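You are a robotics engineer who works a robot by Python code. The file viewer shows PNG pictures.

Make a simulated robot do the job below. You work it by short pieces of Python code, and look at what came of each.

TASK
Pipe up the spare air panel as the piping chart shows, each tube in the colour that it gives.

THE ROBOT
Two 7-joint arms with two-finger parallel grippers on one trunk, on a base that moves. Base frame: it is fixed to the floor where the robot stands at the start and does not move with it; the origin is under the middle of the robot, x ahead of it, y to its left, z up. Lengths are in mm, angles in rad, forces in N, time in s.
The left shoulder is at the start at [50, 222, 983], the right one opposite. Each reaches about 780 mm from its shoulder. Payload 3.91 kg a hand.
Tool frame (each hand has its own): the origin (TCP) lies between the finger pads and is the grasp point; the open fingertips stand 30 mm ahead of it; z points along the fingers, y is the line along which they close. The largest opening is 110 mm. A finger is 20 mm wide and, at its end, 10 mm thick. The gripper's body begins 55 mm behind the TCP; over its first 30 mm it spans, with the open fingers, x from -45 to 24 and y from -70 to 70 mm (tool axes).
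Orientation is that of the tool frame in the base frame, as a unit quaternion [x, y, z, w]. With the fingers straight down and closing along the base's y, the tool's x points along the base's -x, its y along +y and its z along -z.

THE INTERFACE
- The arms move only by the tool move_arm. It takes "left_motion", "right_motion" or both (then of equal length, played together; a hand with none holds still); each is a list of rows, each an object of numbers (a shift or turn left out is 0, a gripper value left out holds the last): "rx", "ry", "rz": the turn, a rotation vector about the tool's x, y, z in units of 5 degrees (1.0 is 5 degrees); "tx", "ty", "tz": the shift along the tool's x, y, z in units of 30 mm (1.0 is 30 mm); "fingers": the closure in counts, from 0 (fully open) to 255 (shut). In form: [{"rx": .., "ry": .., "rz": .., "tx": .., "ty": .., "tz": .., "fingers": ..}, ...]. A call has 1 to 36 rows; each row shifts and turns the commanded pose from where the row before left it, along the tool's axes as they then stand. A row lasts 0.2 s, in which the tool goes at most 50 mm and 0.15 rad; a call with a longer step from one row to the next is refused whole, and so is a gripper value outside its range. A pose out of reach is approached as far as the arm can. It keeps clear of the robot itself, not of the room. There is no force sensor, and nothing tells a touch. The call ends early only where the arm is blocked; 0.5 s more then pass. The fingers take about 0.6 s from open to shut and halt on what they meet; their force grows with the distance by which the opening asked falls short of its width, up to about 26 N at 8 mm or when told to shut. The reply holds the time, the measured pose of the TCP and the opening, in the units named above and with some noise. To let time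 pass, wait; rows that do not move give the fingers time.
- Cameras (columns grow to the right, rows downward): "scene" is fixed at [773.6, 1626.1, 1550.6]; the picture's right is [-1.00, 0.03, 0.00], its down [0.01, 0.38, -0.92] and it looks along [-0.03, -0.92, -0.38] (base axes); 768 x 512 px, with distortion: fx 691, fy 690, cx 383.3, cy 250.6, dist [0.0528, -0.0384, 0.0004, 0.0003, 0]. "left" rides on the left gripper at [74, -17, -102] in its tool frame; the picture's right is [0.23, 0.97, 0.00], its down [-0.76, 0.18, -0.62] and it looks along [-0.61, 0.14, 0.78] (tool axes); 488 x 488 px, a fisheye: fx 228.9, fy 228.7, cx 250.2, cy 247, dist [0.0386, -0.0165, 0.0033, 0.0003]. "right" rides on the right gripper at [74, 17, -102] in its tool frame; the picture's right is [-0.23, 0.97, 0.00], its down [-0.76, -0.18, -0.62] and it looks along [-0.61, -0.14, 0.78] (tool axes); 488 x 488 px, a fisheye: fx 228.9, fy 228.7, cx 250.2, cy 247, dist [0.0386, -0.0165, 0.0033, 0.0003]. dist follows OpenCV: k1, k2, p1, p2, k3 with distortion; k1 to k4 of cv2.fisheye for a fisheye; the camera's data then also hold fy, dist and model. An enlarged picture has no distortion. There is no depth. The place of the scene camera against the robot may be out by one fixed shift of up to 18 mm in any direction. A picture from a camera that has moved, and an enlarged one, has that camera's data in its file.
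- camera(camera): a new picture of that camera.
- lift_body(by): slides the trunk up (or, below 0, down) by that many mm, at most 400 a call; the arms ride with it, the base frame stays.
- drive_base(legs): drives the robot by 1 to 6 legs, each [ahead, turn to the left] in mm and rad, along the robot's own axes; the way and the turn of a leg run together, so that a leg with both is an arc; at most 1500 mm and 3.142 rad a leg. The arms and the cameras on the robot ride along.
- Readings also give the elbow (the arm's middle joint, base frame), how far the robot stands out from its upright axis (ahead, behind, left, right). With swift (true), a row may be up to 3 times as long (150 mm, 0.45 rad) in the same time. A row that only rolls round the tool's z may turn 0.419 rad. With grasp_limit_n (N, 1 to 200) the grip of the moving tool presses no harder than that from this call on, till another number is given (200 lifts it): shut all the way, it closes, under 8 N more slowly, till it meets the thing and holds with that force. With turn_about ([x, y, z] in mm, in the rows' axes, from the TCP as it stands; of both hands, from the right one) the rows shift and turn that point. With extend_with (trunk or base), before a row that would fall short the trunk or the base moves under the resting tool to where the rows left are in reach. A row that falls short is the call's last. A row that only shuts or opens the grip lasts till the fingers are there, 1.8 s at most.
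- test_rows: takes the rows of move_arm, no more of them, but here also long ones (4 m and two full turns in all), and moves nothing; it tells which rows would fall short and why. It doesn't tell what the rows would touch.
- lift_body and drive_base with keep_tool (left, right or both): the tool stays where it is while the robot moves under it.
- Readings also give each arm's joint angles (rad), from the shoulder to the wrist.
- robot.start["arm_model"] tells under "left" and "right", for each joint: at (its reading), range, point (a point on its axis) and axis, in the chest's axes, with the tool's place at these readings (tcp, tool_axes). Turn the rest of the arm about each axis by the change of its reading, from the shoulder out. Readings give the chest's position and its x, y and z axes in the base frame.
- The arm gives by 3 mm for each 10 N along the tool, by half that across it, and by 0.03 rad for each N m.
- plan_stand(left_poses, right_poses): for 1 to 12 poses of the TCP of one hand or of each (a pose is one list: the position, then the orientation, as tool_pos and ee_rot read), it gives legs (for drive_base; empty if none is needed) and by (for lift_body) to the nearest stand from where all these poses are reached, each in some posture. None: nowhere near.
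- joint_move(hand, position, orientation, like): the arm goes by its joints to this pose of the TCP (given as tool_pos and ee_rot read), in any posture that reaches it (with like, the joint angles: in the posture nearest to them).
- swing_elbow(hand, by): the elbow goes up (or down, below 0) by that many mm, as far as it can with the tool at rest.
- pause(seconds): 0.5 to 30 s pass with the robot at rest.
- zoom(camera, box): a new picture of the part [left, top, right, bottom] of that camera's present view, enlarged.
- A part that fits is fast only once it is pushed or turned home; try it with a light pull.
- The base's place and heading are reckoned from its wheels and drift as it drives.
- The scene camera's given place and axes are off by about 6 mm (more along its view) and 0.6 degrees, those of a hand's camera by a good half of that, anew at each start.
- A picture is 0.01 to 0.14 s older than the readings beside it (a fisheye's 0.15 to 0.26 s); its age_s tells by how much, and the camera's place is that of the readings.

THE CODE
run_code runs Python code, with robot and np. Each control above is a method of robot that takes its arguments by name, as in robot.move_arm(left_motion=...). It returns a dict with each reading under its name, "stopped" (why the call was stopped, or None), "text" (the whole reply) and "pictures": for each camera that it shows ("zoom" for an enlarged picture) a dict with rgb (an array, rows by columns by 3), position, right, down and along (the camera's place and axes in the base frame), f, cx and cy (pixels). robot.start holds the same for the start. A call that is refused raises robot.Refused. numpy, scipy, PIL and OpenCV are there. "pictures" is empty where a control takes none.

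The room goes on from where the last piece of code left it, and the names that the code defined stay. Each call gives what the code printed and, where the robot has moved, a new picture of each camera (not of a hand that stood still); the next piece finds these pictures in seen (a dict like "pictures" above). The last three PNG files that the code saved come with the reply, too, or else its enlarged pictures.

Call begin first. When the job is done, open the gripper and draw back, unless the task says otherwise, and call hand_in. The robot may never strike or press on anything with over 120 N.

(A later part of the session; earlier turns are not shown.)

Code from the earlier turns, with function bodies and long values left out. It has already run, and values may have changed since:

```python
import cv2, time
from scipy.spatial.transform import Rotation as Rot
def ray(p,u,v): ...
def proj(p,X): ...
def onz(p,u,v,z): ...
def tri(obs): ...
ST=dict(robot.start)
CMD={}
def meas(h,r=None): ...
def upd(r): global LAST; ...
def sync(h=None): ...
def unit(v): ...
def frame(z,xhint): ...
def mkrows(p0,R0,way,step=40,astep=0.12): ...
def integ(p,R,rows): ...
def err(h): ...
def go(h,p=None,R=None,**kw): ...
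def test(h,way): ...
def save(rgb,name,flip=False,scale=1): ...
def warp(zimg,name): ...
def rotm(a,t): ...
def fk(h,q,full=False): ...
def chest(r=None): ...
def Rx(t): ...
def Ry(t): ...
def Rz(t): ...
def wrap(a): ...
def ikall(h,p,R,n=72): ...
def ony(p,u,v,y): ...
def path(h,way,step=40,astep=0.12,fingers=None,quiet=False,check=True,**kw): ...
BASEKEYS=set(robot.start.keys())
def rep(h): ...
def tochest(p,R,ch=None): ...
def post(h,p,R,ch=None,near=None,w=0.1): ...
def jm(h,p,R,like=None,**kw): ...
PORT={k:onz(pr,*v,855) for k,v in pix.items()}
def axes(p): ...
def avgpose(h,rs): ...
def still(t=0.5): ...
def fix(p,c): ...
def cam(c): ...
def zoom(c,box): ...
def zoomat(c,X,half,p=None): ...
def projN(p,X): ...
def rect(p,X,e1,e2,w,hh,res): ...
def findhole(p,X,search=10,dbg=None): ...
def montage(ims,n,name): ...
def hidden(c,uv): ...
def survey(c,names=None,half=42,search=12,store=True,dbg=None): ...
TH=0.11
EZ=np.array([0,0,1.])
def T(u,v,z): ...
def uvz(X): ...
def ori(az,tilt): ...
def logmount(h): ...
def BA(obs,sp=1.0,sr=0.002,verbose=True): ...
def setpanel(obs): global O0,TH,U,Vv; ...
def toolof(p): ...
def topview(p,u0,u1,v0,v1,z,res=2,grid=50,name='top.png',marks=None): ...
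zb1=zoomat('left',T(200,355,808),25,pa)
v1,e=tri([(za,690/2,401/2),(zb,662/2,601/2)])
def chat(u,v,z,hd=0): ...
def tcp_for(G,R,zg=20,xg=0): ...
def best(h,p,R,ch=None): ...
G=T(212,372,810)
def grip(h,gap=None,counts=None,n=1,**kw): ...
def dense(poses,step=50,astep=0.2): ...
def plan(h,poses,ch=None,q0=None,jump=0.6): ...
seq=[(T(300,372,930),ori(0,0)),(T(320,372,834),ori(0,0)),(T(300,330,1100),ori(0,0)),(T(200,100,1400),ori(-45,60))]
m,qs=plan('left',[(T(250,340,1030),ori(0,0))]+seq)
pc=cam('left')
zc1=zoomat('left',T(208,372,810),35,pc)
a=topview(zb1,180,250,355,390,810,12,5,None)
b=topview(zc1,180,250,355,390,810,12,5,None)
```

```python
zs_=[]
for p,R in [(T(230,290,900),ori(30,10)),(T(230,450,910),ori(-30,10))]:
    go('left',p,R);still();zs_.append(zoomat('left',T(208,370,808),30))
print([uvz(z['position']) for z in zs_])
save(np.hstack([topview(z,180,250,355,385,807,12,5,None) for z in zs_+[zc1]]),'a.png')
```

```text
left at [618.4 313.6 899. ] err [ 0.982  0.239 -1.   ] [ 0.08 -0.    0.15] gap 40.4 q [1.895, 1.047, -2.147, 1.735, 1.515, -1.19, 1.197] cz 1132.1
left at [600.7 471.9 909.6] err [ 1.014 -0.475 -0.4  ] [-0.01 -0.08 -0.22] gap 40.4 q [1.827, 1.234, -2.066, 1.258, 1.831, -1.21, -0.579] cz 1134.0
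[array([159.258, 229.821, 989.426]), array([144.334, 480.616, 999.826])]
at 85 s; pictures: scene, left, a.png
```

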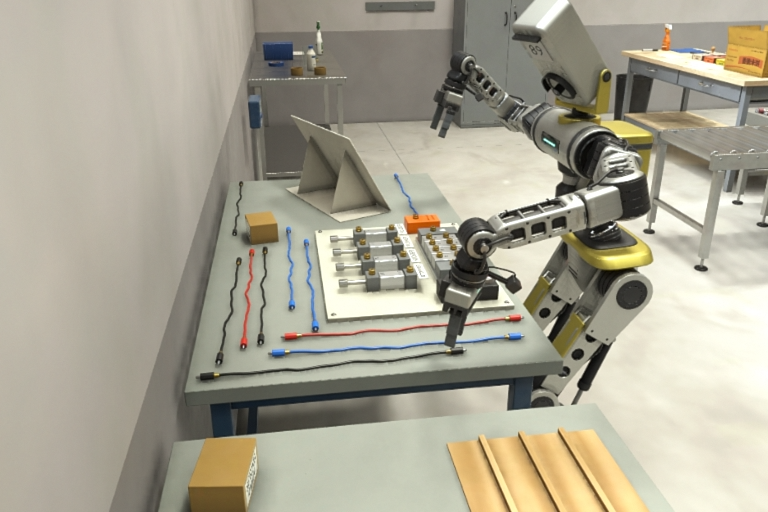

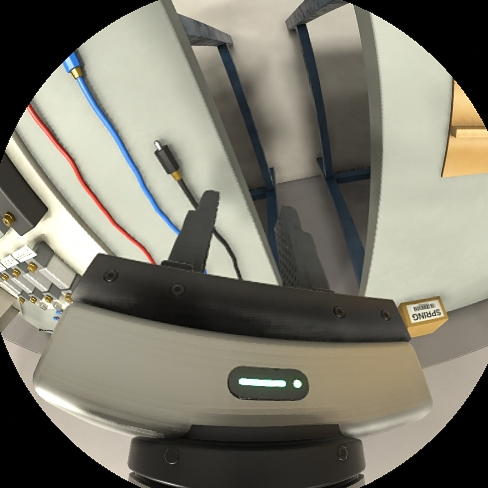

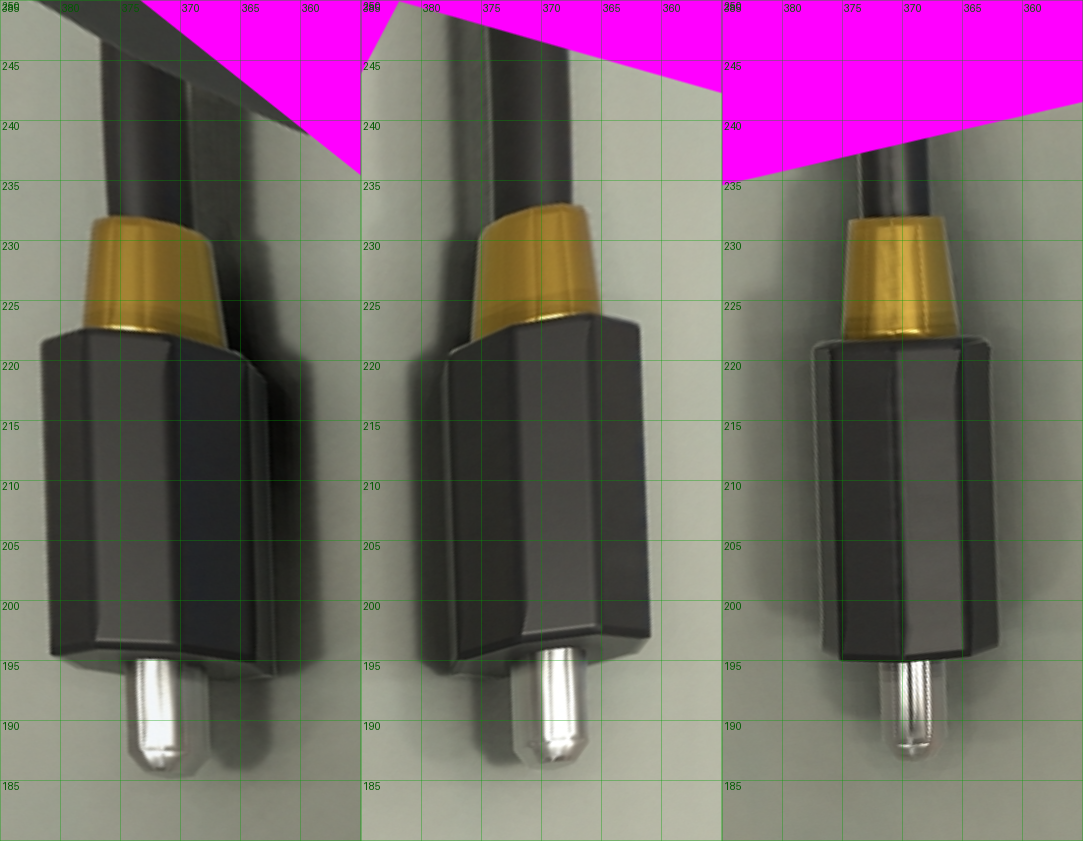

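```python
ZT=801.
grip('left',30)
path('left',[(T(320,374,880),ori(0,0)),(T(320,374,845),None,20),(T(320,374,832),None,6)])
still();save(cam('left')['rgb'],'a.png')
grip('left',counts=255,grasp_limit_n=14)
go('left',T(330,365,960),step=20)
still(1.0)
z=zoom('scene',[180,200,520,420]);save(z['rgb'],'b.png')
```

```text
left gap 30.6 None
left at [697.3 407.3 830.7] err [-0.254  0.482 -1.3  ] [0.11 0.01 0.06] gap 30.6 q [1.51, 0.688, -2.035, 0.698, 1.939, -1.218, -0.052] cz 1138.2
left gap 5.4 None
left at [706.7 399.5 957.8] err [-1.79   0.519 -2.2  ] [0.11 0.01 0.06] gap 5.4 q [1.787, 0.712, -2.059, 0.785, 1.932, -1.45, 0.003] cz 1134.9
at 93 s; pictures: scene, left, a.png, b.png
```

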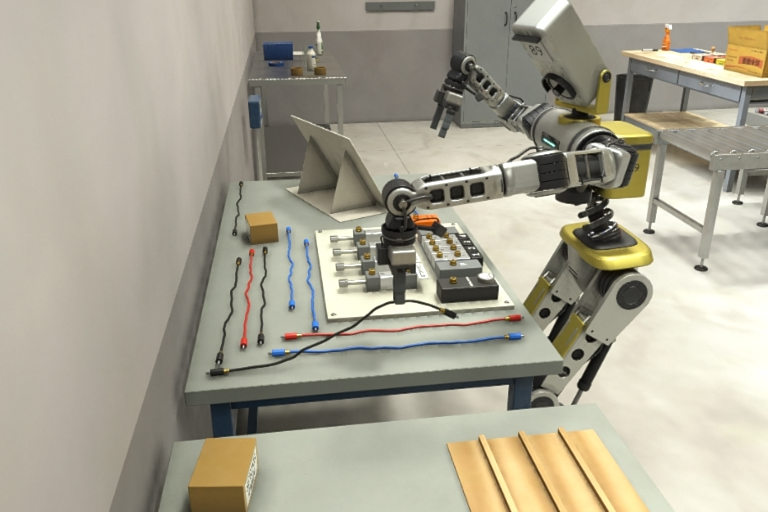

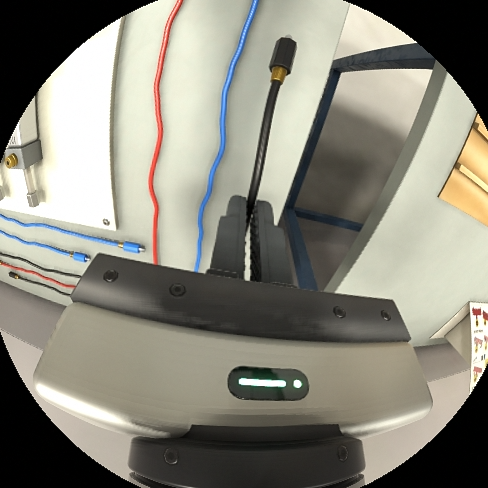

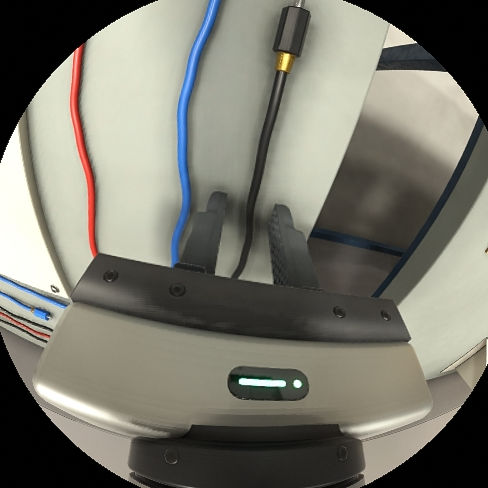

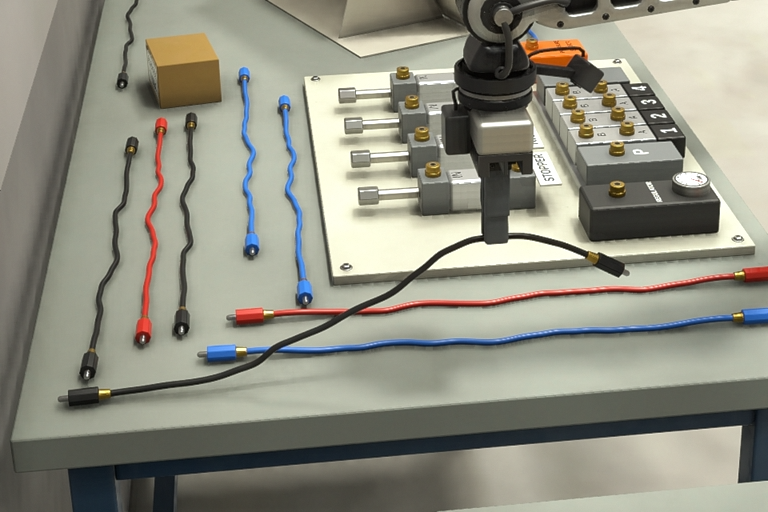

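```python
seq=[(T(320,365,1050),ori(0,10)),(T(280,365,1200),ori(0,30)),(T(250,340,1300),ori(-10,40))]
print(plan('left',[CMD['left']]+seq,q0=ST['left_joint angles'])[0])
path('left',seq,step=25)
upd(robot.lift_body(by=95));sync()
still(2)
seq=[(T(160,60,1440),ori(-55,40))]
print(plan('left',[CMD['left']]+seq,q0=ST['left_joint angles'])[0],test('left',seq))
```

```text
0.45
left at [ 633.   362.8 1300.2] err [ 1.247 -2.469  0.2  ] [ 0.29  0.11 -0.16] gap 5.4 q [2.498, 1.04, -1.813, 1.314, 1.806, -1.538, 0.112] cz 1134.7
0.4 every row is in reach
at 101 s; pictures: scene, right, left
```

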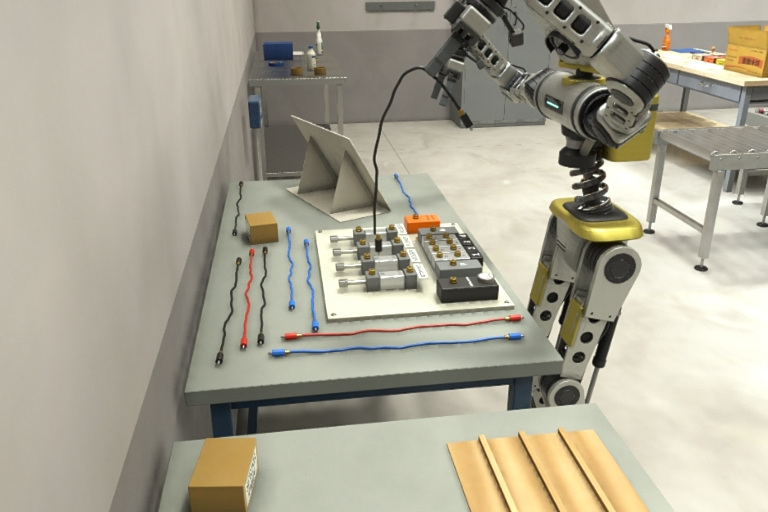

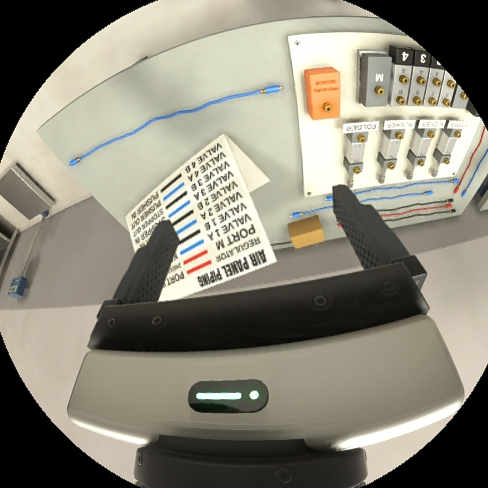

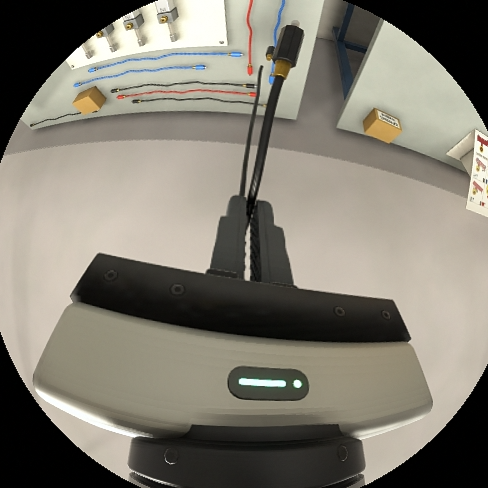

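```python
TILT=38
path('left',seq,step=25)
Gs=T(232,-42,1090)
Rw=ori(55,TILT)
def back(G,R,d,zg=20): 
    hd=unit([R[0,2],R[1,2],0]); return tcp_for(G,R,zg)-d*hd
pre=back(Gs,Rw,110)
seqR=[(pre,Rw),(tcp_for(Gs,Rw),Rw),(T(250,-150,1200),ori(60,60)),(tcp_for(PORT['PI']+[0,0,150],ori(75,TILT)),ori(75,TILT))]
m,qs=plan('right',seqR);print(m,qs[0],qs[-1])
grip('right',44)
jm('right',pre,Rw,like=qs[0])
still(2)
```

```text
left at [ 574.1   75.  1441.1] err [ 0.761 -2.02   1.1  ] [ 0.01  0.22 -0.14] gap 5.4 q [2.468, 0.716, -1.562, 1.494, 2.271, -1.473, 0.038] cz 1228.6
0.25 [ 0.996  0.779 -0.81   2.263  1.238 -1.44   0.306] [ 1.15   0.511 -0.986  1.238  1.541 -1.278 -0.753]
right gap 43.6 None
right at [ 596.6 -124.5 1105.6] err [-0.98  -0.777 -0.16 ] [ 0.02  0.05 -0.19] gap 43.6 q [1.089, 0.833, -0.92, 2.264, 1.271, -1.36, 0.335] cz 1229.8
at 119 s; pictures: scene, right, left
```

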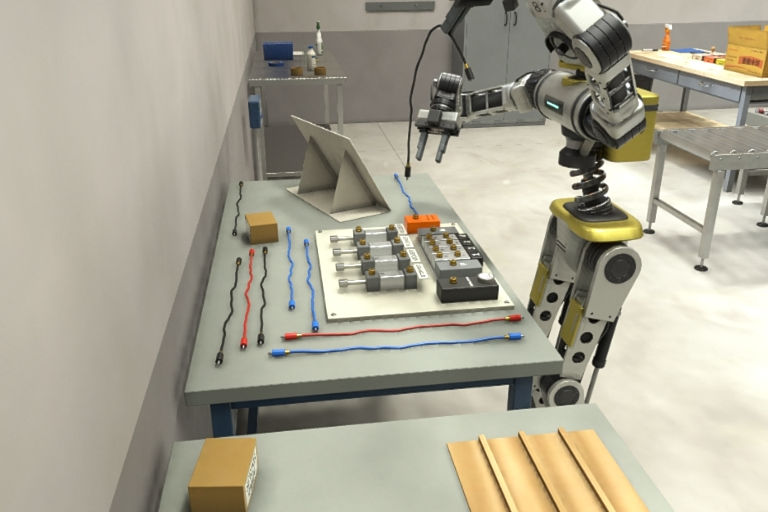

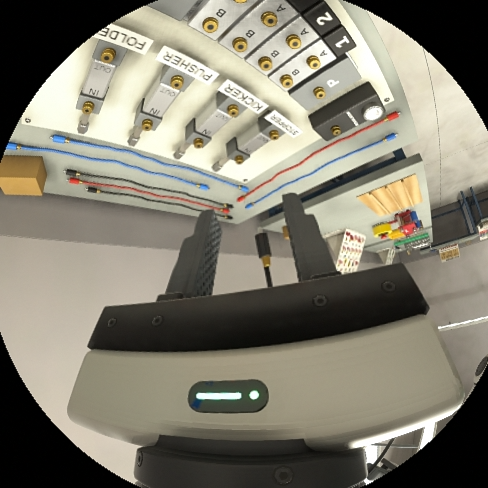

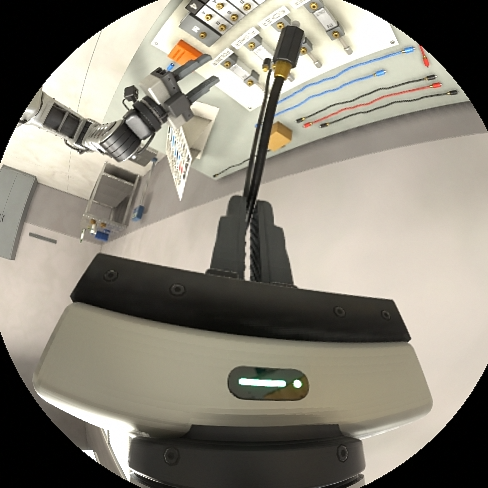

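```python
from scipy.optimize import minimize
from scipy.ndimage import map_coordinates
def colmask(rgb,col):
    f=rgb.astype(np.float32);r,g,b=f[...,0],f[...,1],f[...,2];mx=f.max(2);mn=f.min(2)
    if col=='red': return np.clip(((r-np.maximum(g,b))/(r+15)-0.2)/0.15,0,1)*(g<b*1.5+15)
    if col=='blue': return np.clip(((b-r)/(b+15)-0.2)/0.15,0,1)
    if col=='black': return np.clip((105-mx)/25,0,1)*np.clip((28-(mx-mn))/10,0,1)
    if col=='brass': return np.clip((((r+g)/2-b)/(mx+10)-0.18)/0.15,0,1)*(g>0.55*r)*(r>g*0.98)
def coarse(p,G,a,col,w=45,hh=45,angs=range(-24,25,4),scales=(0.85,1,1.15)):
    """2D search about the sleeve centre G (axis a points to the tip); gives score, sleeve centre, axis"""
    wv=unit(G-p['position']);n=unit(np.cross(a,wv));e=np.cross(wv,n);e=e*np.sign(e@a);fs=abs(e@a);bst=(-9,);res=2
    for ang in angs:
        c,s=np.cos(np.radians(ang)),np.sin(np.radians(ang));e1=c*n+s*e;e2=-s*n+c*e
        im=rect(p,G,e1,e2,w+16,hh+30,res);M=colmask(im,col).astype(np.float32);B=colmask(im,'brass').astype(np.float32)
        for k in scales:
            yy,xx=np.mgrid[-60:61,-32:33]/res/k;ax=np.abs(xx);ya=yy/fs
            N=lambda m:m.astype(np.float32)/max(1,m.sum())
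            KM=N((ax<6.3)&(np.abs(ya)<12))-0.7*N((ax>8)&(ax<12)&(np.abs(ya)<12))-0.3*N((ax<7)&(ya>15+4*(1-fs)/fs)&(ya<22+4*(1-fs)/fs))-0.3*N((ax<7)&(ya<-14.5)&(ya>-22))
            KB=N((ax<3.6)&(ya<-14.5)&(ya>-22))-0.5*N((ax<6.3)&(np.abs(ya)<10))-0.5*N((ax>6)&(ax<10)&(ya<-14.5)&(ya>-22))
            S=cv2.matchTemplate(M,KM,cv2.TM_CCORR)+cv2.matchTemplate(B,KB,cv2.TM_CCORR)
            j,i=np.unravel_index(S.argmax(),S.shape)
            if S[j,i]>bst[0]:
                X=G+e1*(i/res-w)+e2*(j/res-hh);X=p['position']+(X-p['position'])/k
                bst=(float(S[j,i]),X,unit(e2*fs+wv*(a@wv)))
    return bst
_SIDES=[(s,2.7,1.5) for s in np.arange(2.2,8.5,0.7)]+[(s,7.15,0.7) for s in np.arange(10,34.1,1.2)]+[(s,4.9-0.09*(s-35),1.2) for s in np.arange(36,44.6,0.9)]
_RIMS=[(9,7.1,16,1),(35,6.9,16,0.6),(35,4.9,12,1),(45,4.0,12,1.5),(9,2.7,8,0.7)]
def contour(G,a,C):
    """model edge points, a second point along each edge, weights. G: sleeve centre (22 mm behind the tip)"""
    tip=G+22*a;w=unit(G-C);n=unit(np.cross(a,w));m=np.cross(n,a);S=np.array(_SIDES)
    Ps=[tip-S[:,:1]*a+sg*S[:,1:2]*n for sg in (1,-1)];Ts=[np.tile(a,(len(S),1))]*2;Ws=[S[:,2]]*2
    for s,r,k,wt in _RIMS:
        th=(np.arange(k)+0.5)*2*np.pi/k;d=np.cos(th)[:,None]*n+np.sin(th)[:,None]*m
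        Ps.append(tip-s*a+r*d);Ts.append(np.cross(a,d));Ws.append(wt*np.abs(np.sin(th))+0.1)
    sg=np.sign(a@w)*(-1);q=abs(a@w)
    s_,r_=(0,1.4) if q<0.72 else (1.5,2.7)
    Ps.append(np.array([tip-s_*a+sg*r_*0.9*m*np.sign(m@w)+t*n for t in(-0.8,0,0.8)]));Ts.append(np.tile(n,(3,1)));Ws.append(np.full(3,2.))
    return np.vstack(Ps),np.vstack(Ts),np.concatenate(Ws)
def visible(P,G,a,C,hands=()):
    D=C-P;D/=np.linalg.norm(D,axis=1,keepdims=True);t=np.arange(0.8,130,0.8)
    X=P[:,None]+D[:,None]*t[None,:,None];d=X-(G+22*a);s=-(d@a);r=np.linalg.norm(d+s[...,None]*a,axis=2)
    hid=(((s>9.15)&(s<34.85)&(r<6.85))|((s>=34.85)&(s<44.9)&(r<4.7-0.09*(s-35)))|((s>0.5)&(s<9.15)&(r<2.5))|((s>44.9)&(s<60)&(r<2.9))).any(1)
    for (Pt,Rt,gap) in hands:
        Y=(X-Pt)@Rt
        hid|=((np.abs(Y[...,0])<10.5)&(np.abs(Y[...,1])>gap/2-0.8)&(np.abs(Y[...,1])<gap/2+16)&(Y[...,2]<30.5)&(Y[...,2]>-55)).any(1)
        hid|=((Y[...,0]<21)&(Y[...,0]>-24)&(np.abs(Y[...,1])<70)&(Y[...,2]<-54)&(Y[...,2]>-110)).any(1)
    return ~hid
def grads(p,sig):
    f=cv2.GaussianBlur(np.sqrt(p['rgb'].astype(np.float32))*16,(0,0),sig)
    return np.concatenate([cv2.Sobel(f,cv2.CV_32F,1,0)/8,cv2.Sobel(f,cv2.CV_32F,0,1)/8],2)*sig*2.5
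def samp(Gm,uv):
    H,W=Gm.shape[:2];uv=np.nan_to_num(uv,nan=-5);ok=(uv[:,0]>1)&(uv[:,0]<W-2)&(uv[:,1]>1)&(uv[:,1]<H-2);uv=np.where(ok[:,None],uv,2)
    i=uv.astype(int);f=uv-i;x,y=i[:,0],i[:,1];fx,fy=f[:,:1],f[:,1:]
    return ((Gm[y,x]*(1-fx)+Gm[y,x+1]*fx)*(1-fy)+(Gm[y+1,x]*(1-fx)+Gm[y+1,x+1]*fx)*fy)*ok[:,None]
def fitplug(views,G,a,hands=(),sigs=(1.0,0.5,0.22),basis=None,prior=None):
    G=np.array(G,float);a=unit(a)
    for sg in sigs:
        e1=unit(np.cross(a,[0.3,0.9,0.2]));e2=np.cross(a,e1)
        Bm=basis if basis is not None else np.vstack([np.c_[np.eye(3),np.zeros((3,3))],np.r_[0,0,0,e1/16],np.r_[0,0,0,e2/16]])
        pre=[]
        for p in views:
            ppm=np.linalg.norm(projN(p,G+unit(np.cross(a,G-p['position'])))-projN(p,G))
            P,Tn,W=contour(G,a,p['position']);vis=visible(P,G,a,p['position'],hands)
            pre.append((p,grads(p,max(0.8,sg*ppm)),vis))
        def pose(x): d=x@Bm;return G+d[:3],unit(a+d[3:])
        def cost(x):
            G_,a_=pose(x);tot=0
            for p,Gm,vis in pre:
                P,Tn,W=contour(G_,a_,p['position']);P,Tn,W=P[vis],Tn[vis],W[vis]
                uv=projN(p,P);t=projN(p,P+0.2*Tn)-uv;t/=np.linalg.norm(t,axis=1,keepdims=True)+1e-9;t=np.nan_to_num(t)
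                g=samp(Gm,uv);gn=np.linalg.norm(-g[:,:3]*t[:,1:]+g[:,3:]*t[:,:1],axis=1)
                tot+=(W*np.sqrt(gn+4)).sum()/max(1,W.sum())
            return -tot/len(pre)+(prior(G_,a_) if prior else 0)
        k=len(Bm);x=np.zeros(k)
        for rep_ in range(2):
            s=minimize(cost,x,method='Nelder-Mead',options=dict(initial_simplex=np.vstack([x,x+np.eye(k)*sg*(1 if rep_ else -1)]),xatol=0.02,fatol=1e-3,maxfev=500));x=s.x
        G,a=pose(x)
    return G,a,-s.fun
def overlay(p,G,a,hands=(),w=20,hh=32,res=8,extra=()):
    wv=unit(G-p['position']);n=unit(np.cross(wv,a));e=unit(a-wv*(a@wv));n=np.cross(e,wv)
    im=rect(p,G,n,e,w,hh,res).copy();P,Tn,W=contour(G,a,p['position']);P=P[visible(P,G,a,p['position'],hands)]
    for X,c in [(x,(0,255,0)) for x in P]+[(x,(255,0,255)) for x in extra]:
        d=X-p['position'];Y=p['position']+d*((G-p['position'])@wv)/(d@wv)-G
        cv2.circle(im,(int(round((Y@n+w)*res)),int(round((Y@e+hh)*res))),1,c,-1)
    return im
pr=cam('right');o,d=ray(pr,263,245);G0=o+d*245
for i in range(3):
    z=zoomat('right',G0,40,pr);t0=time.time();c=coarse(z,G0,-EZ,'black',25,25);G1,a1,s1=fitplug([z],c[1],c[2]);print(c[0],uvz(c[1]),c[2],uvz(G1),a1,s1,time.time()-t0);still(0.5)
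zA=z
Rw2=ori(100,TILT);go('right',back(G1,Rw2,80),Rw2);still(1)
zB=zoomat('right',G1,45);c=coarse(zB,G1,a1,'black',25,25);print(c)
Gt,e=tri([(zA,*proj(zA,G1)),(zB,*proj(zB,c[1]))]);G2,a2,s2=fitplug([zA,zB],Gt,unit(a1+c[2]));print(uvz(Gt),e,uvz(G2),a2,s2)
save(np.hstack([overlay(z,G2,a2) for z in (zA,zB)]),'a.png')
```

```text
Traceback (most recent call last):
  File "code31", line 89, in <module>
    z=zoomat('right',G0,40,pr);t0=time.time();c=coarse(z,G0,-EZ,'black',25,25);G1,a1,s1=fitplug([z],c[1],c[2]);print(c[0],uvz(c[1]),c[2],uvz(G1),a1,s1,time.time()-t0);still(0.5)
                                                ~~~~~~^^^^^^^^^^^^^^^^^^^^^^^^
  File "code31", line 21, in coarse
    S=cv2.matchTemplate(M,KM,cv2.TM_CCORR)+cv2.matchTemplate(B,KB,cv2.TM_CCORR)
      ~~~~~~~~~~~~~~~~~^^^^^^^^^^^^^^^^^^^
cv2.error: OpenCV(4.12.0) /io/opencv/modules/imgproc/src/templmatch.cpp:1168: error: (-215:Assertion failed) (depth == CV_8U || depth == CV_32F) && type == _templ.type() && _img.dims() <= 2 in function 'matchTemplate'
at 121 s; pictures: 426_zoom.png
```

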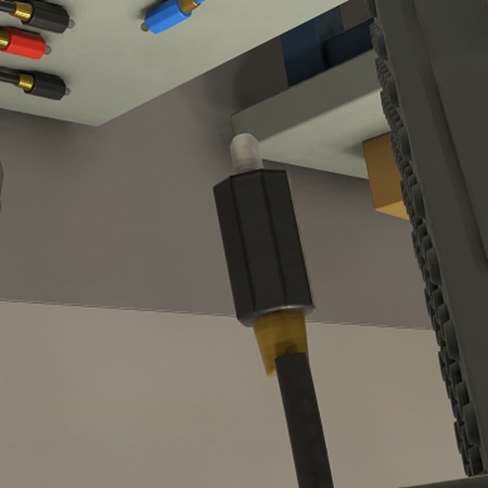

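```python
_cm=colmask
def colmask(rgb,col):
    if col!='black': return _cm(rgb,col)
    f=rgb.astype(np.float32);mx=f.max(2);mn=f.min(2);ok=~((f[...,0]>240)&(f[...,1]<20))
    ref=np.percentile(mx[ok],75) if ok.any() else 150
    return np.clip(np.log(0.8*ref/(mx+1))/0.55,0,1)*np.clip((28-(mx-mn))/10,0,1)
def coarse(p,G,a,col,w=45,hh=45,angs=range(-24,25,4),scales=(0.85,1,1.15)):
    wv=unit(G-p['position']);n=unit(np.cross(a,wv));e=np.cross(wv,n);e=e*np.sign(e@a);fs=abs(e@a);bst=(-9,);res=2
    N=lambda m:m.astype(np.float32)/max(1,m.sum());Ks=[]
    for k in scales:
        yy,xx=np.mgrid[-60:61,-32:33]/res/k;ax=np.abs(xx);ya=yy/fs
        KM=N((ax<6.3)&(np.abs(ya)<12))-0.7*N((ax>8)&(ax<12)&(np.abs(ya)<12))-0.3*N((ax<7)&(ya>15+4*(1-fs)/fs)&(ya<22+4*(1-fs)/fs))-0.3*N((ax<7)&(ya<-14.5)&(ya>-22))
        KB=N((ax<3.6)&(ya<-14.5)&(ya>-22))-0.5*N((ax<6.3)&(np.abs(ya)<10))-0.5*N((ax>6)&(ax<10)&(ya<-14.5)&(ya>-22))
        Ks.append((k,KM.astype(np.float32),KB.astype(np.float32)))
    for ang in angs:
        c,s=np.cos(np.radians(ang)),np.sin(np.radians(ang));e1=c*n+s*e;e2=-s*n+c*e
        im=rect(p,G,e1,e2,w+16,hh+30,res);M=colmask(im,col).astype(np.float32);B=colmask(im,'brass').astype(np.float32)
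        for k,KM,KB in Ks:
            S=cv2.matchTemplate(M,KM,cv2.TM_CCORR)+cv2.matchTemplate(B,KB,cv2.TM_CCORR)
            j,i=np.unravel_index(S.argmax(),S.shape)
            if S[j,i]>bst[0]:
                X=G+e1*(i/res-w)+e2*(j/res-hh);X=p['position']+(X-p['position'])/k
                bst=(float(S[j,i]),X,unit(e2*fs+wv*(a@wv)))
    return bst
for i in range(3):
    z=zoomat('right',G0,40,pr);t0=time.time();c=coarse(z,G0,-EZ,'black',25,25);G1,a1,s1=fitplug([z],c[1],c[2]);print(c[0],uvz(c[1]),c[2],uvz(G1),a1,s1,time.time()-t0);still(0.5)
zA=z
save(overlay(zA,G1,a1),'a.png')
```

```text
1.741140365600586 [ 228.746  -50.479 1077.601] [ 0.057 -0.037 -0.998] [ 233.941  -44.137 1077.323] [ 0.015 -0.047 -0.999] 7.252405251089863 1.8854737281799316
1.793340802192688 [ 230.541  -51.175 1080.159] [ 0.057 -0.037 -0.998] [ 241.449  -37.806 1077.398] [ 0.024 -0.04  -0.999] 7.430787438588116 1.4776279926300049
1.7895081043243408 [ 258.535  -19.404 1071.268] [ 0.057 -0.037 -0.998] [ 241.435  -39.399 1077.478] [ 0.026 -0.041 -0.999] 7.389879711303034 1.8047549724578857
at 126 s; pictures: scene, a.png
```

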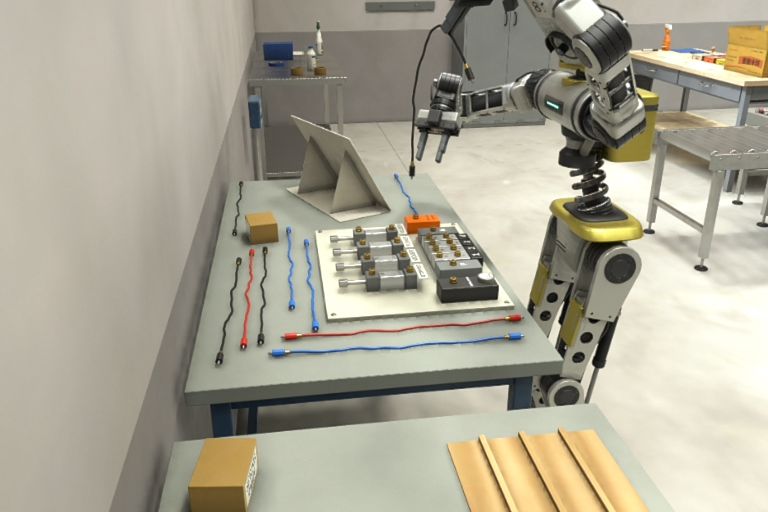

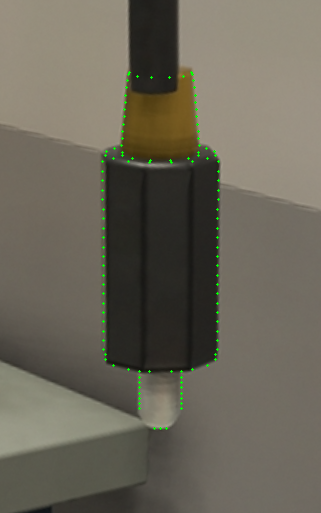

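```python
def track(c,G,a,col,n=4,dt=0.5,half=40,p=None):
    p=p or cam(c);out=[]
    for i in range(n):
        z=zoomat(c,G,half,p);cc=coarse(z,G,a,col,25,20,angs=(-8,-4,0,4,8),scales=(1,));G1,a1,s1=fitplug([z],cc[1],cc[2]);out.append((z,G1,a1))
        print(ST['clock'],round(cc[0],2),uvz(G1).round(1),a1.round(2),round(s1,1))
        if i<n-1: still(dt)
    return out
o=track('right',G1,a1,'black',4)
still(15)
o=track('right',G1,a1,'black',4)
```

```text
125.8 1.83 [ 238.   -41.5 1077.2] [ 0.03 -0.02 -1.  ] 7.6
127.1 1.78 [ 231.2  -46.4 1077.8] [ 0.   -0.07 -1.  ] 7.6
128.4 1.79 [ 233.5  -44.2 1077. ] [ 0.   -0.06 -1.  ] 7.5
129.7 1.79 [ 233.5  -44.8 1077.7] [ 0.01 -0.06 -1.  ] 7.4
144.9 1.8 [ 234.8  -44.  1077.8] [ 0.01 -0.05 -1.  ] 7.4
145.4 1.8 [ 236.3  -42.2 1076.9] [ 0.02 -0.04 -1.  ] 7.6
145.9 1.81 [ 234.7  -44.2 1077.9] [ 0.01 -0.06 -1.  ] 7.6
146.4 1.81 [ 234.7  -44.1 1077.9] [ 0.01 -0.06 -1.  ] 7.6
at 146 s; pictures: scene, 446_zoom.png, 448_zoom.png, 450_zoom.png
```

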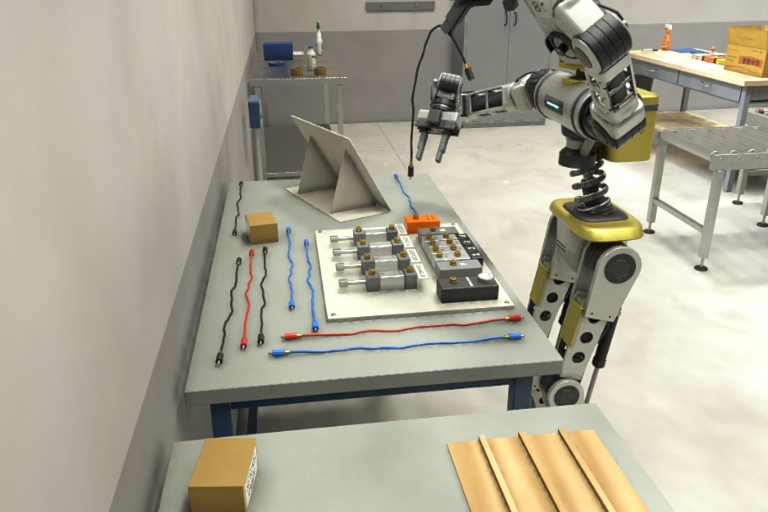

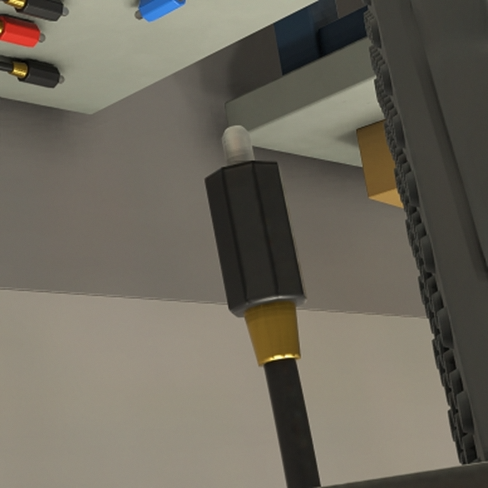

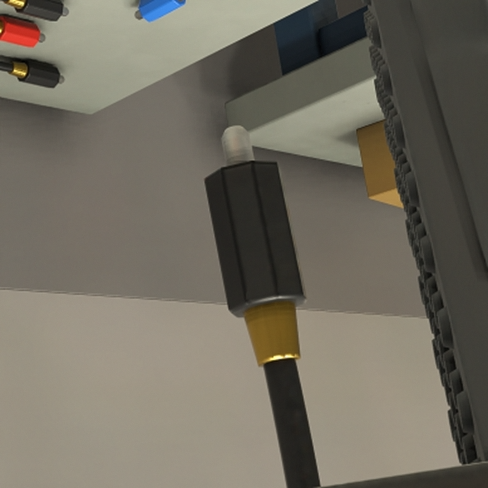

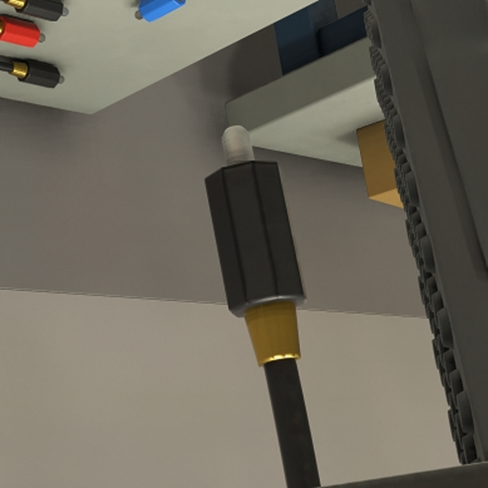

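```python
zA,G1,a1=o[-1]
ZG=21;SG=26
def back(G,R,d): 
    hd=unit([R[0,2],R[1,2],0]); return tcp_for(G,R,ZG)-d*hd
Rw2=ori(95,TILT);go('right',back(G1,Rw2,70),Rw2);still(3)
zB=zoomat('right',G1,45);c=coarse(zB,G1,a1,'black',25,25);print(c)
Gt,e=tri([(zA,*proj(zA,G1)),(zB,*proj(zB,c[1]))]);G2,a2,s2=fitplug([zA,zB],Gt,unit(a1+c[2]));print(uvz(Gt),e,uvz(G2),a2,s2)
save(np.hstack([overlay(z,G2,a2) for z in (zA,zB)]),'a.png')
def graspR(a,az,tilt=None):
    t=np.radians(tilt or TILT);d=np.array([np.cos(np.radians(az)+TH),np.sin(np.radians(az)+TH),0]);d=unit(d-a*(a@d))
    return frame(np.sin(t)*d+np.cos(t)*a,-np.cos(t)*d+np.sin(t)*a)
def graspP(G,a,R): return G-(SG-22)*a-ZG*R[:,2]
Rg=graspR(a2,70);Pg=graspP(G2,a2,Rg);hd=unit(Rg[:,2]-a2*(a2@Rg[:,2]))
path('right',[(Pg-60*hd,Rg),(Pg,Rg,15)]);still(1)
zC=zoomat('right',G2,60);Pt,Rt=toolof(zC)
G3,a3,s3=fitplug([zC],G2,a2,hands=[(Pt,Rt,44)]);print('in tool',Rt.T@(G3-Pt),Rt.T@a3,'expected',Rt.T@(G2-Pt),Rt.T@a2)
save(overlay(zC,G3,a3),'b.png')
```

```text
right at [ 677.6  -98.5 1093.9] err [ 2.175  0.995 -0.538] [-0.01  0.14  0.7 ] gap 43.6 q [1.176, 0.576, -0.932, 1.569, 1.695, -1.496, -0.764] cz 1229.8
(1.7324376106262207, array([ 657.504,  -18.178, 1078.754]), array([ 0.078, -0.047, -0.996]))
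[ 233.098  -45.983 1078.854] [0.37, 0.37] [ 232.525  -46.654 1078.905] [ 0.036 -0.015 -0.999] 7.882688144544176
right at [ 654.6  -32.2 1099.5] err [ 1.152  0.989 -0.02 ] [-0.25  0.    0.26] gap 43.6 q [1.203, 0.499, -1.038, 1.829, 1.309, -1.323, -0.042] cz 1229.6
in tool [-0.18   1.749 25.556] [0.647 0.01  0.762] expected [ 1.95   2.238 21.176] [0.612 0.002 0.791]
at 155 s; pictures: scene, right, a.png, b.png
```

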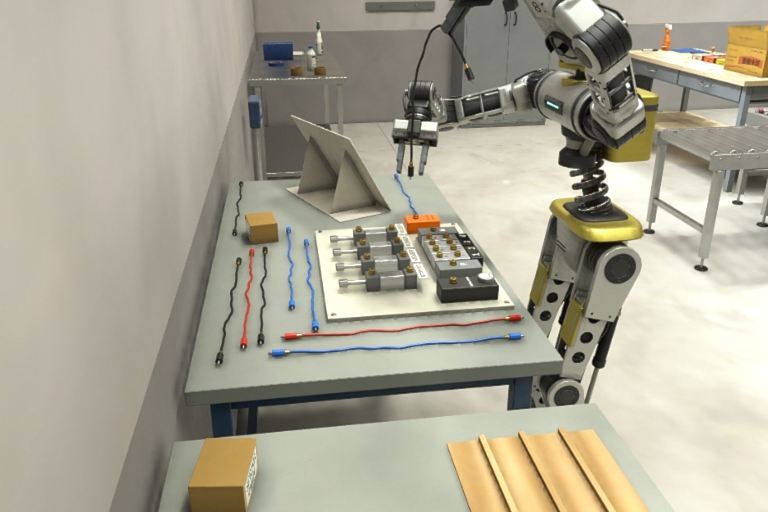

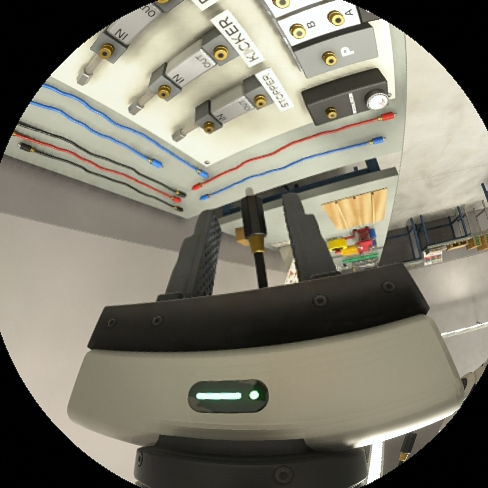

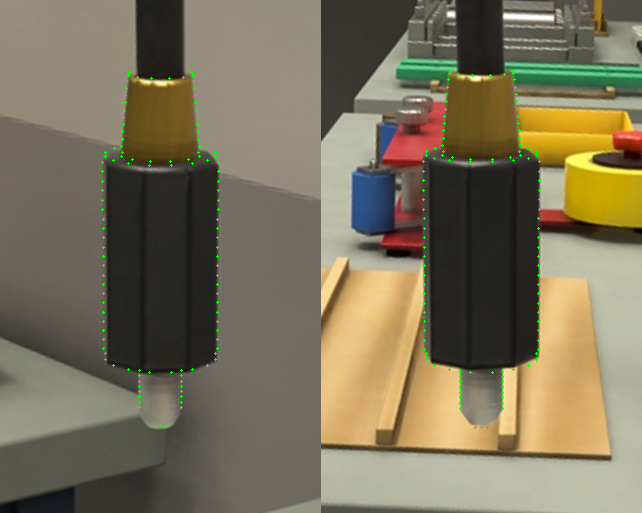

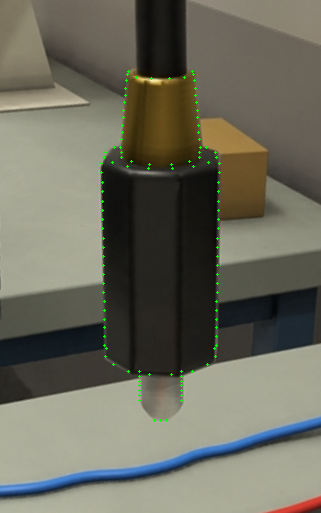

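```python
def setmodel(d):
    global _SIDES,_RIMS,DIM,_TIPS
    DIM=np.array(d,float);rs,rst,rf0,rf1,s0,s1,s2,s3=DIM
    _SIDES=[(s,rst,1.5) for s in np.arange(2.2,8.5,0.7)]+[(s,rs,0.7) for s in np.arange(10,34.1,1.2)]+[(s,rf0+(rf1-rf0)*(s-35)/10,1.2) for s in np.arange(36,44.1,0.9)]
    _RIMS=[(s1,max(rs,7.0),16,1),(s2,6.9,16,0.6),(s2+0.2,rf0,12,1),(s3,rf1,12,1.5),(s1,rst,8,0.7)];_TIPS=s0
def contour(G,a,C):
    tip=G+22*a;w=unit(G-C);n=unit(np.cross(a,w));m=np.cross(n,a);S=np.array(_SIDES)
    Ps=[tip-S[:,:1]*a+sg*S[:,1:2]*n for sg in (1,-1)];Ts=[np.tile(a,(len(S),1))]*2;Ws=[S[:,2]]*2
    for s,r,k,wt in _RIMS:
        th=(np.arange(k)+0.5)*2*np.pi/k;d=np.cos(th)[:,None]*n+np.sin(th)[:,None]*m
        Ps.append(tip-s*a+r*d);Ts.append(np.cross(a,d));Ws.append(wt*np.abs(np.sin(th))+0.1)
    sg=np.sign(a@w);q=abs(a@w)
    s_,r_=(_TIPS,1.4) if q<0.72 else (_TIPS+1.5,2.7)
    Ps.append(np.array([tip-s_*a-sg*r_*0.9*m*np.sign(m@w)+t*n for t in(-0.8,0,0.8)]));Ts.append(np.tile(n,(3,1)));Ws.append(np.full(3,2.))
    return np.vstack(Ps),np.vstack(Ts),np.concatenate(Ws)
setmodel([7.15,2.7,4.9,4,0,9,35,45])
# edge offsets along the axis and across, measured in the three views at the triangulated depth
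for z in (zA,zB,zC):
    Gs_,as_,_=fitplug([z],G2,a2);k=np.linalg.norm(G2-z['position'])/np.linalg.norm(Gs_-z['position']);print('scale',k)
Gn=zC['position']+unit(G3-zC['position'])*np.linalg.norm(G2-zC['position'])
want=(SG-22)*np.array([np.sin(np.radians(TILT)),0,np.cos(np.radians(TILT))])+[0,0,ZG]
dlt=Rt.T@(Gn-Pt)-want;print(dlt)
go('right',CMD['right'][0]+Rt@dlt);still(0.5)
grip('right',20);grip('right',counts=255,grasp_limit_n=200);still(0.5)
zD=zoomat('right',G2,60);Pt,Rt=toolof(zD);Ge=Pt+Rt@want
G4,a4,s4=fitplug([zD],Ge,a2,hands=[(Pt,Rt,14)]);print('in tool',Rt.T@(G4-Pt),Rt.T@a4,want)
save(np.hstack([overlay(zD,G4,a4,[(Pt,Rt,14)]),overlay(zD,Ge,a2,[(Pt,Rt,14)])]),'b.png')
zs=zoomat('scene',G2,42);save(zs['rgb'],'c.png')
```

```text
scale 0.9860142961284253
scale 0.9923006661875208
scale 0.9651917100722922
[-0.14   2.258 -2.748]
right at [ 651.1  -33.6 1102.3] err [0.295 0.563 0.604] [-0.27 -0.15  0.21] gap 43.6 q [1.204, 0.504, -1.035, 1.845, 1.312, -1.33, -0.031] cz 1229.6
right gap 19.8 None
right gap 13.5 None
in tool [ 1.502 -0.047 27.22 ] [0.624 0.001 0.781] [ 2.463  0.    24.152]
at 157 s; pictures: scene, right, b.png, c.png
```

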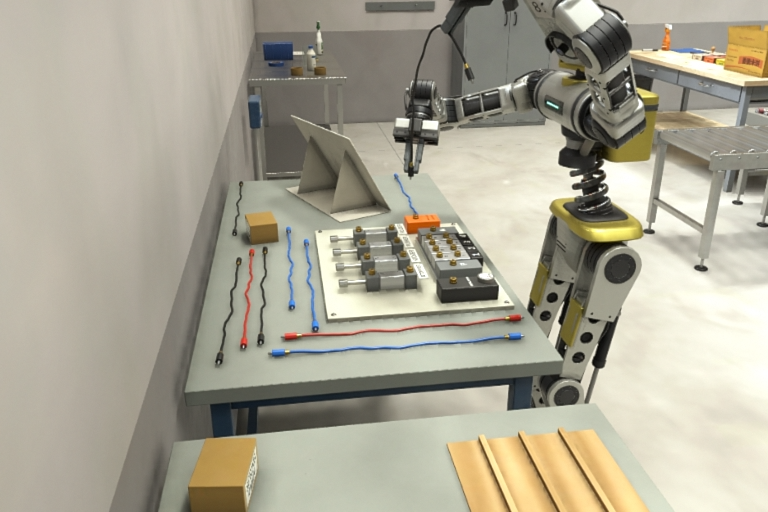

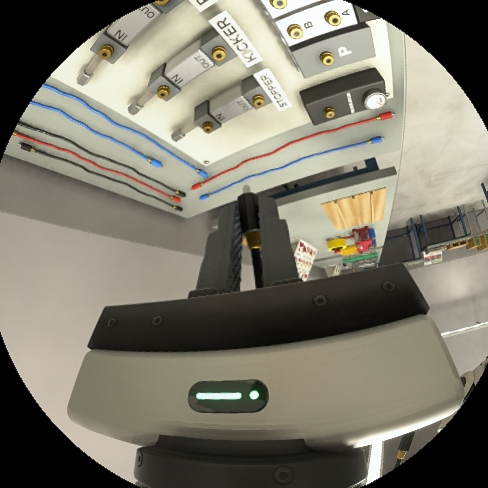

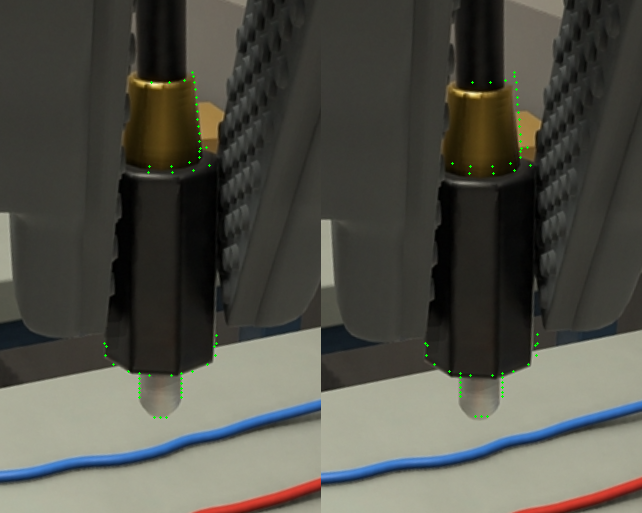

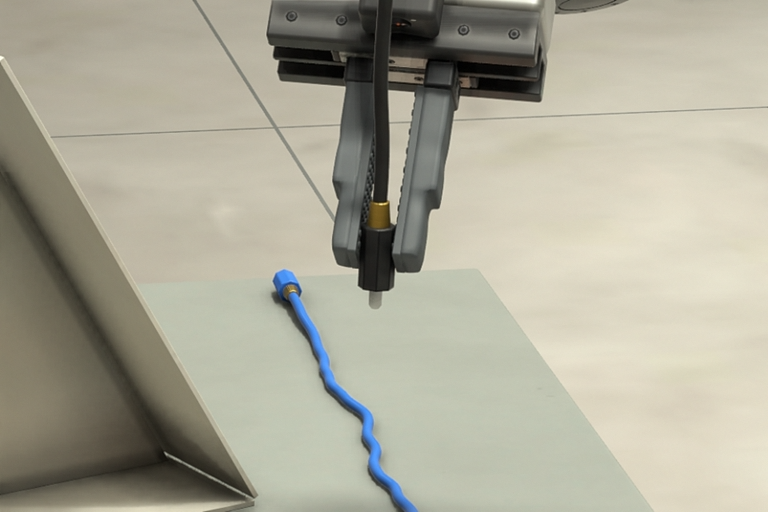

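```python
def seg_rows(p,R,p1,R1,n):
    rv=Rot.from_matrix(R.T@R1).as_rotvec()/n;dp=(p1-p)/n;rows=[]
    for i in range(n):
        t=R.T@dp/30;a=rv/np.radians(5);rows.append(dict(tx=float(t[0]),ty=float(t[1]),tz=float(t[2]),rx=float(a[0]),ry=float(a[1]),rz=float(a[2])));R=R@Rot.from_rotvec(rv).as_matrix()
    return rows
def path2(ways,step=25,astep=0.1,dry=False):
    """ways: list of dicts hand -> (p,R); each is one joint segment"""
    for w in ways:
        tg={h:((np.array(w[h][0],float) if w[h][0] is not None else CMD[h][0]),(w[h][1] if w[h][1] is not None else CMD[h][1])) for h in w}
        n=int(max([1]+[max(np.ceil(np.linalg.norm(tg[h][0]-CMD[h][0])/step),np.ceil(Rot.from_matrix(CMD[h][1].T@tg[h][1]).magnitude()/astep)) for h in tg]));n=min(n,36)
        rows={h+'_motion':seg_rows(*CMD[h],*tg[h],n) for h in tg}
        t=robot.test_rows(**rows)['text']
        if dry: print(t);return
        if 'every row is in reach' not in t: raise RuntimeError('not reachable: '+t)
        r=upd(robot.move_arm(**rows));odd=[k for k in r if k not in BASEKEYS and 'joints allow' not in k]
        if r['stopped'] or odd:
            print('STOPPED',r['stopped'],{k:r[k] for k in odd});sync();raise RuntimeError('move ended early')
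        for h in tg: CMD[h]=tg[h]
    for h in tg: rep(h)
def lift(by):
    c0=chest()[0];upd(robot.lift_body(by=by));still();sync()
def lean(R,toward_az,deg):
    d=np.array([np.cos(np.radians(toward_az)+TH),np.sin(np.radians(toward_az)+TH),0]);return Rot.from_rotvec(np.cross(EZ,d)*np.radians(deg)).as_matrix()@R
Rh=lean(ori(70,TILT),165,22);Ph=T(270,-130,1400)
wl=(T(130,-50,1200),ori(-55,70))
mid={'left':(T(120,90,1330),ori(-55,55)),'right':(T(260,-110,1250),lean(ori(70,TILT),165,10))}
print(plan('right',[CMD['right'],mid['right'],(Ph,Rh)],q0=ST['right_joint angles'])[0],plan('left',[CMD['left'],mid['left'],wl],q0=ST['left_joint angles'])[0])
path2([mid],dry=True)
```

```text
0.63 0.04
every row is in reach
at 157 s; pictures: scene
```

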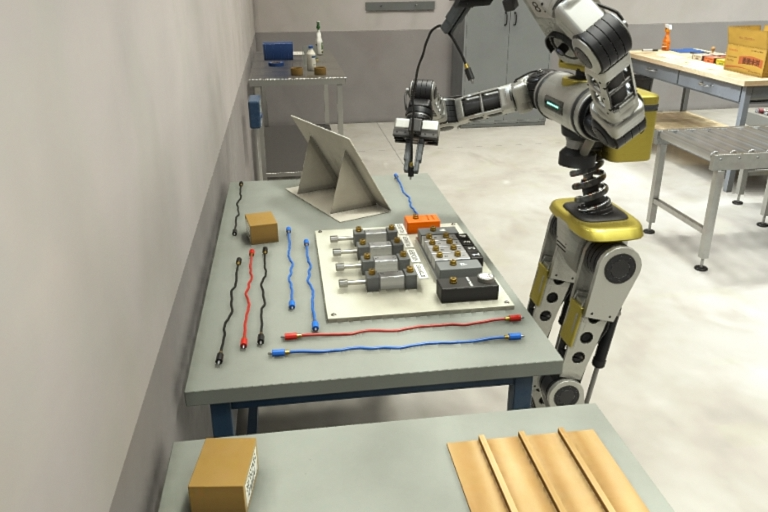

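```python
Ph=T(295,-120,1385)
wl=(T(170,-20,1200),ori(-78,65))
mid={'left':(T(150,110,1330),ori(-65,52)),'right':(T(270,-110,1250),lean(ori(70,TILT),165,10))}
print(plan('right',[CMD['right'],mid['right'],(Ph,Rh)],q0=ST['right_joint angles'])[0],plan('left',[CMD['left'],mid['left'],wl],q0=ST['left_joint angles'])[0])
path2([mid],step=20);save(cam('scene')['rgb'],'a.png')
path2([{'left':wl,'right':(Ph,Rh)}],step=20);still(1)
```

```text
0.66 0.41
left at [ 557.5  126.  1331. ] err [-0.359  0.396  1.   ] [ 0.46 -0.04  0.12] gap 5.4 q [2.236, 1.168, -1.566, 1.946, 2.281, -1.148, -0.239] cz 1230.2
right at [ 703.7  -76.2 1250.7] err [2.198 3.542 0.7  ] [-0.19  0.11  0.45] gap 13.5 q [1.499, 0.49, -0.883, 1.611, 1.475, -1.532, -0.215] cz 1230.2
left at [ 594.1   -3.2 1200.4] err [ 1.956 -1.821  0.4  ] [-0.09  0.07  0.39] gap 5.4 q [1.827, 0.951, -1.682, 2.086, 2.204, -0.506, -0.506] cz 1229.5
right at [ 728.7  -83.5 1385.7] err [1.244 3.41  0.7  ] [-0.01 -0.08  0.15] gap 13.5 q [1.817, 0.374, -0.871, 1.293, 1.452, -1.618, -0.403] cz 1229.5
at 164 s; pictures: scene, right, left, a.png
```

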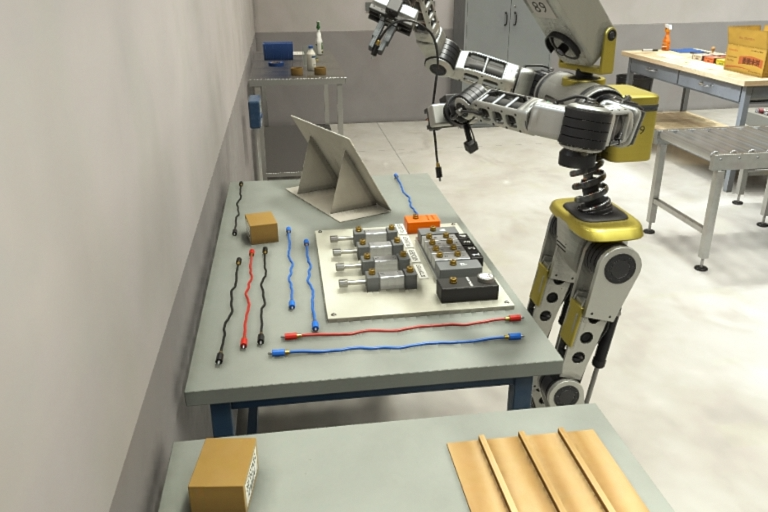

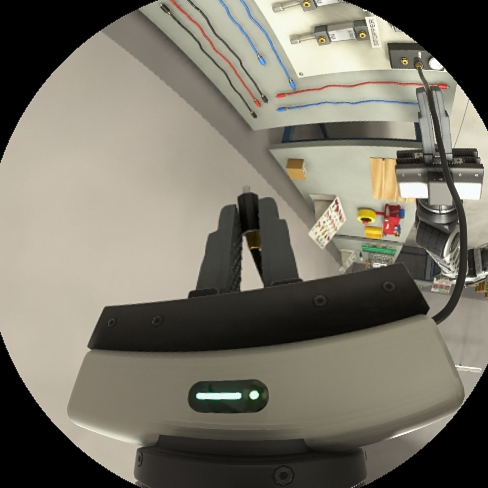

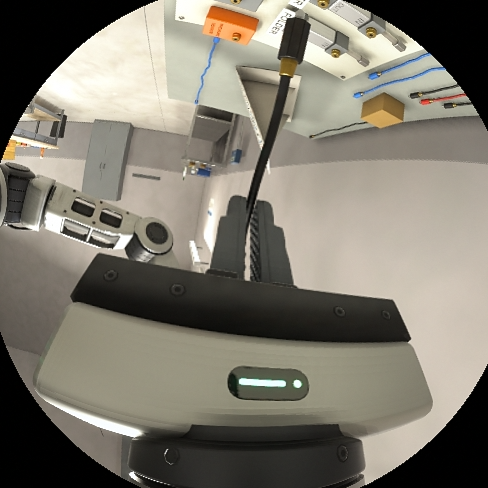

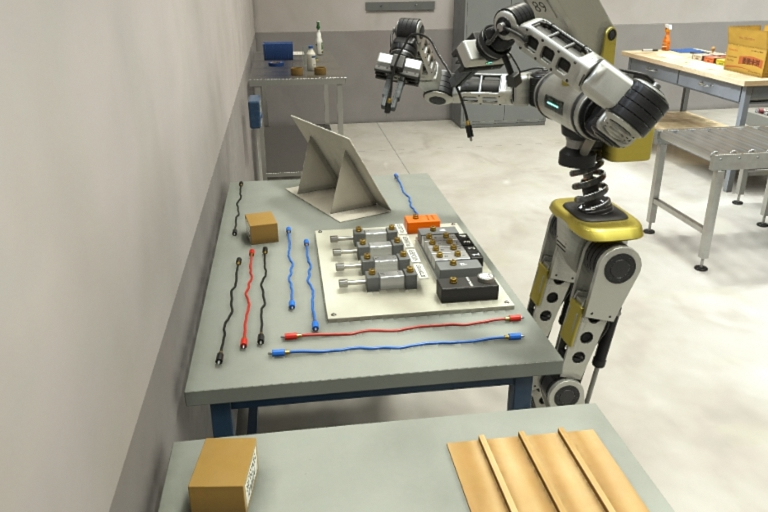

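```python
grip('left',44,grasp_limit_n=200)
Rl=ori(-85,TILT)
path('left',[(T(160,70,1200),ori(-80,60)),(T(150,70,1100),Rl)],step=20)
still(12)
```

```text
left gap 44.4 None
left at [ 562.8   84.3 1100.8] err [ 0.507 -1.55   0.8  ] [-0.08 -0.02  0.32] gap 44.4 q [1.775, 1.063, -1.749, 2.077, 2.016, -0.949, -0.607] cz 1232.2
at 180 s; pictures: scene, left
```

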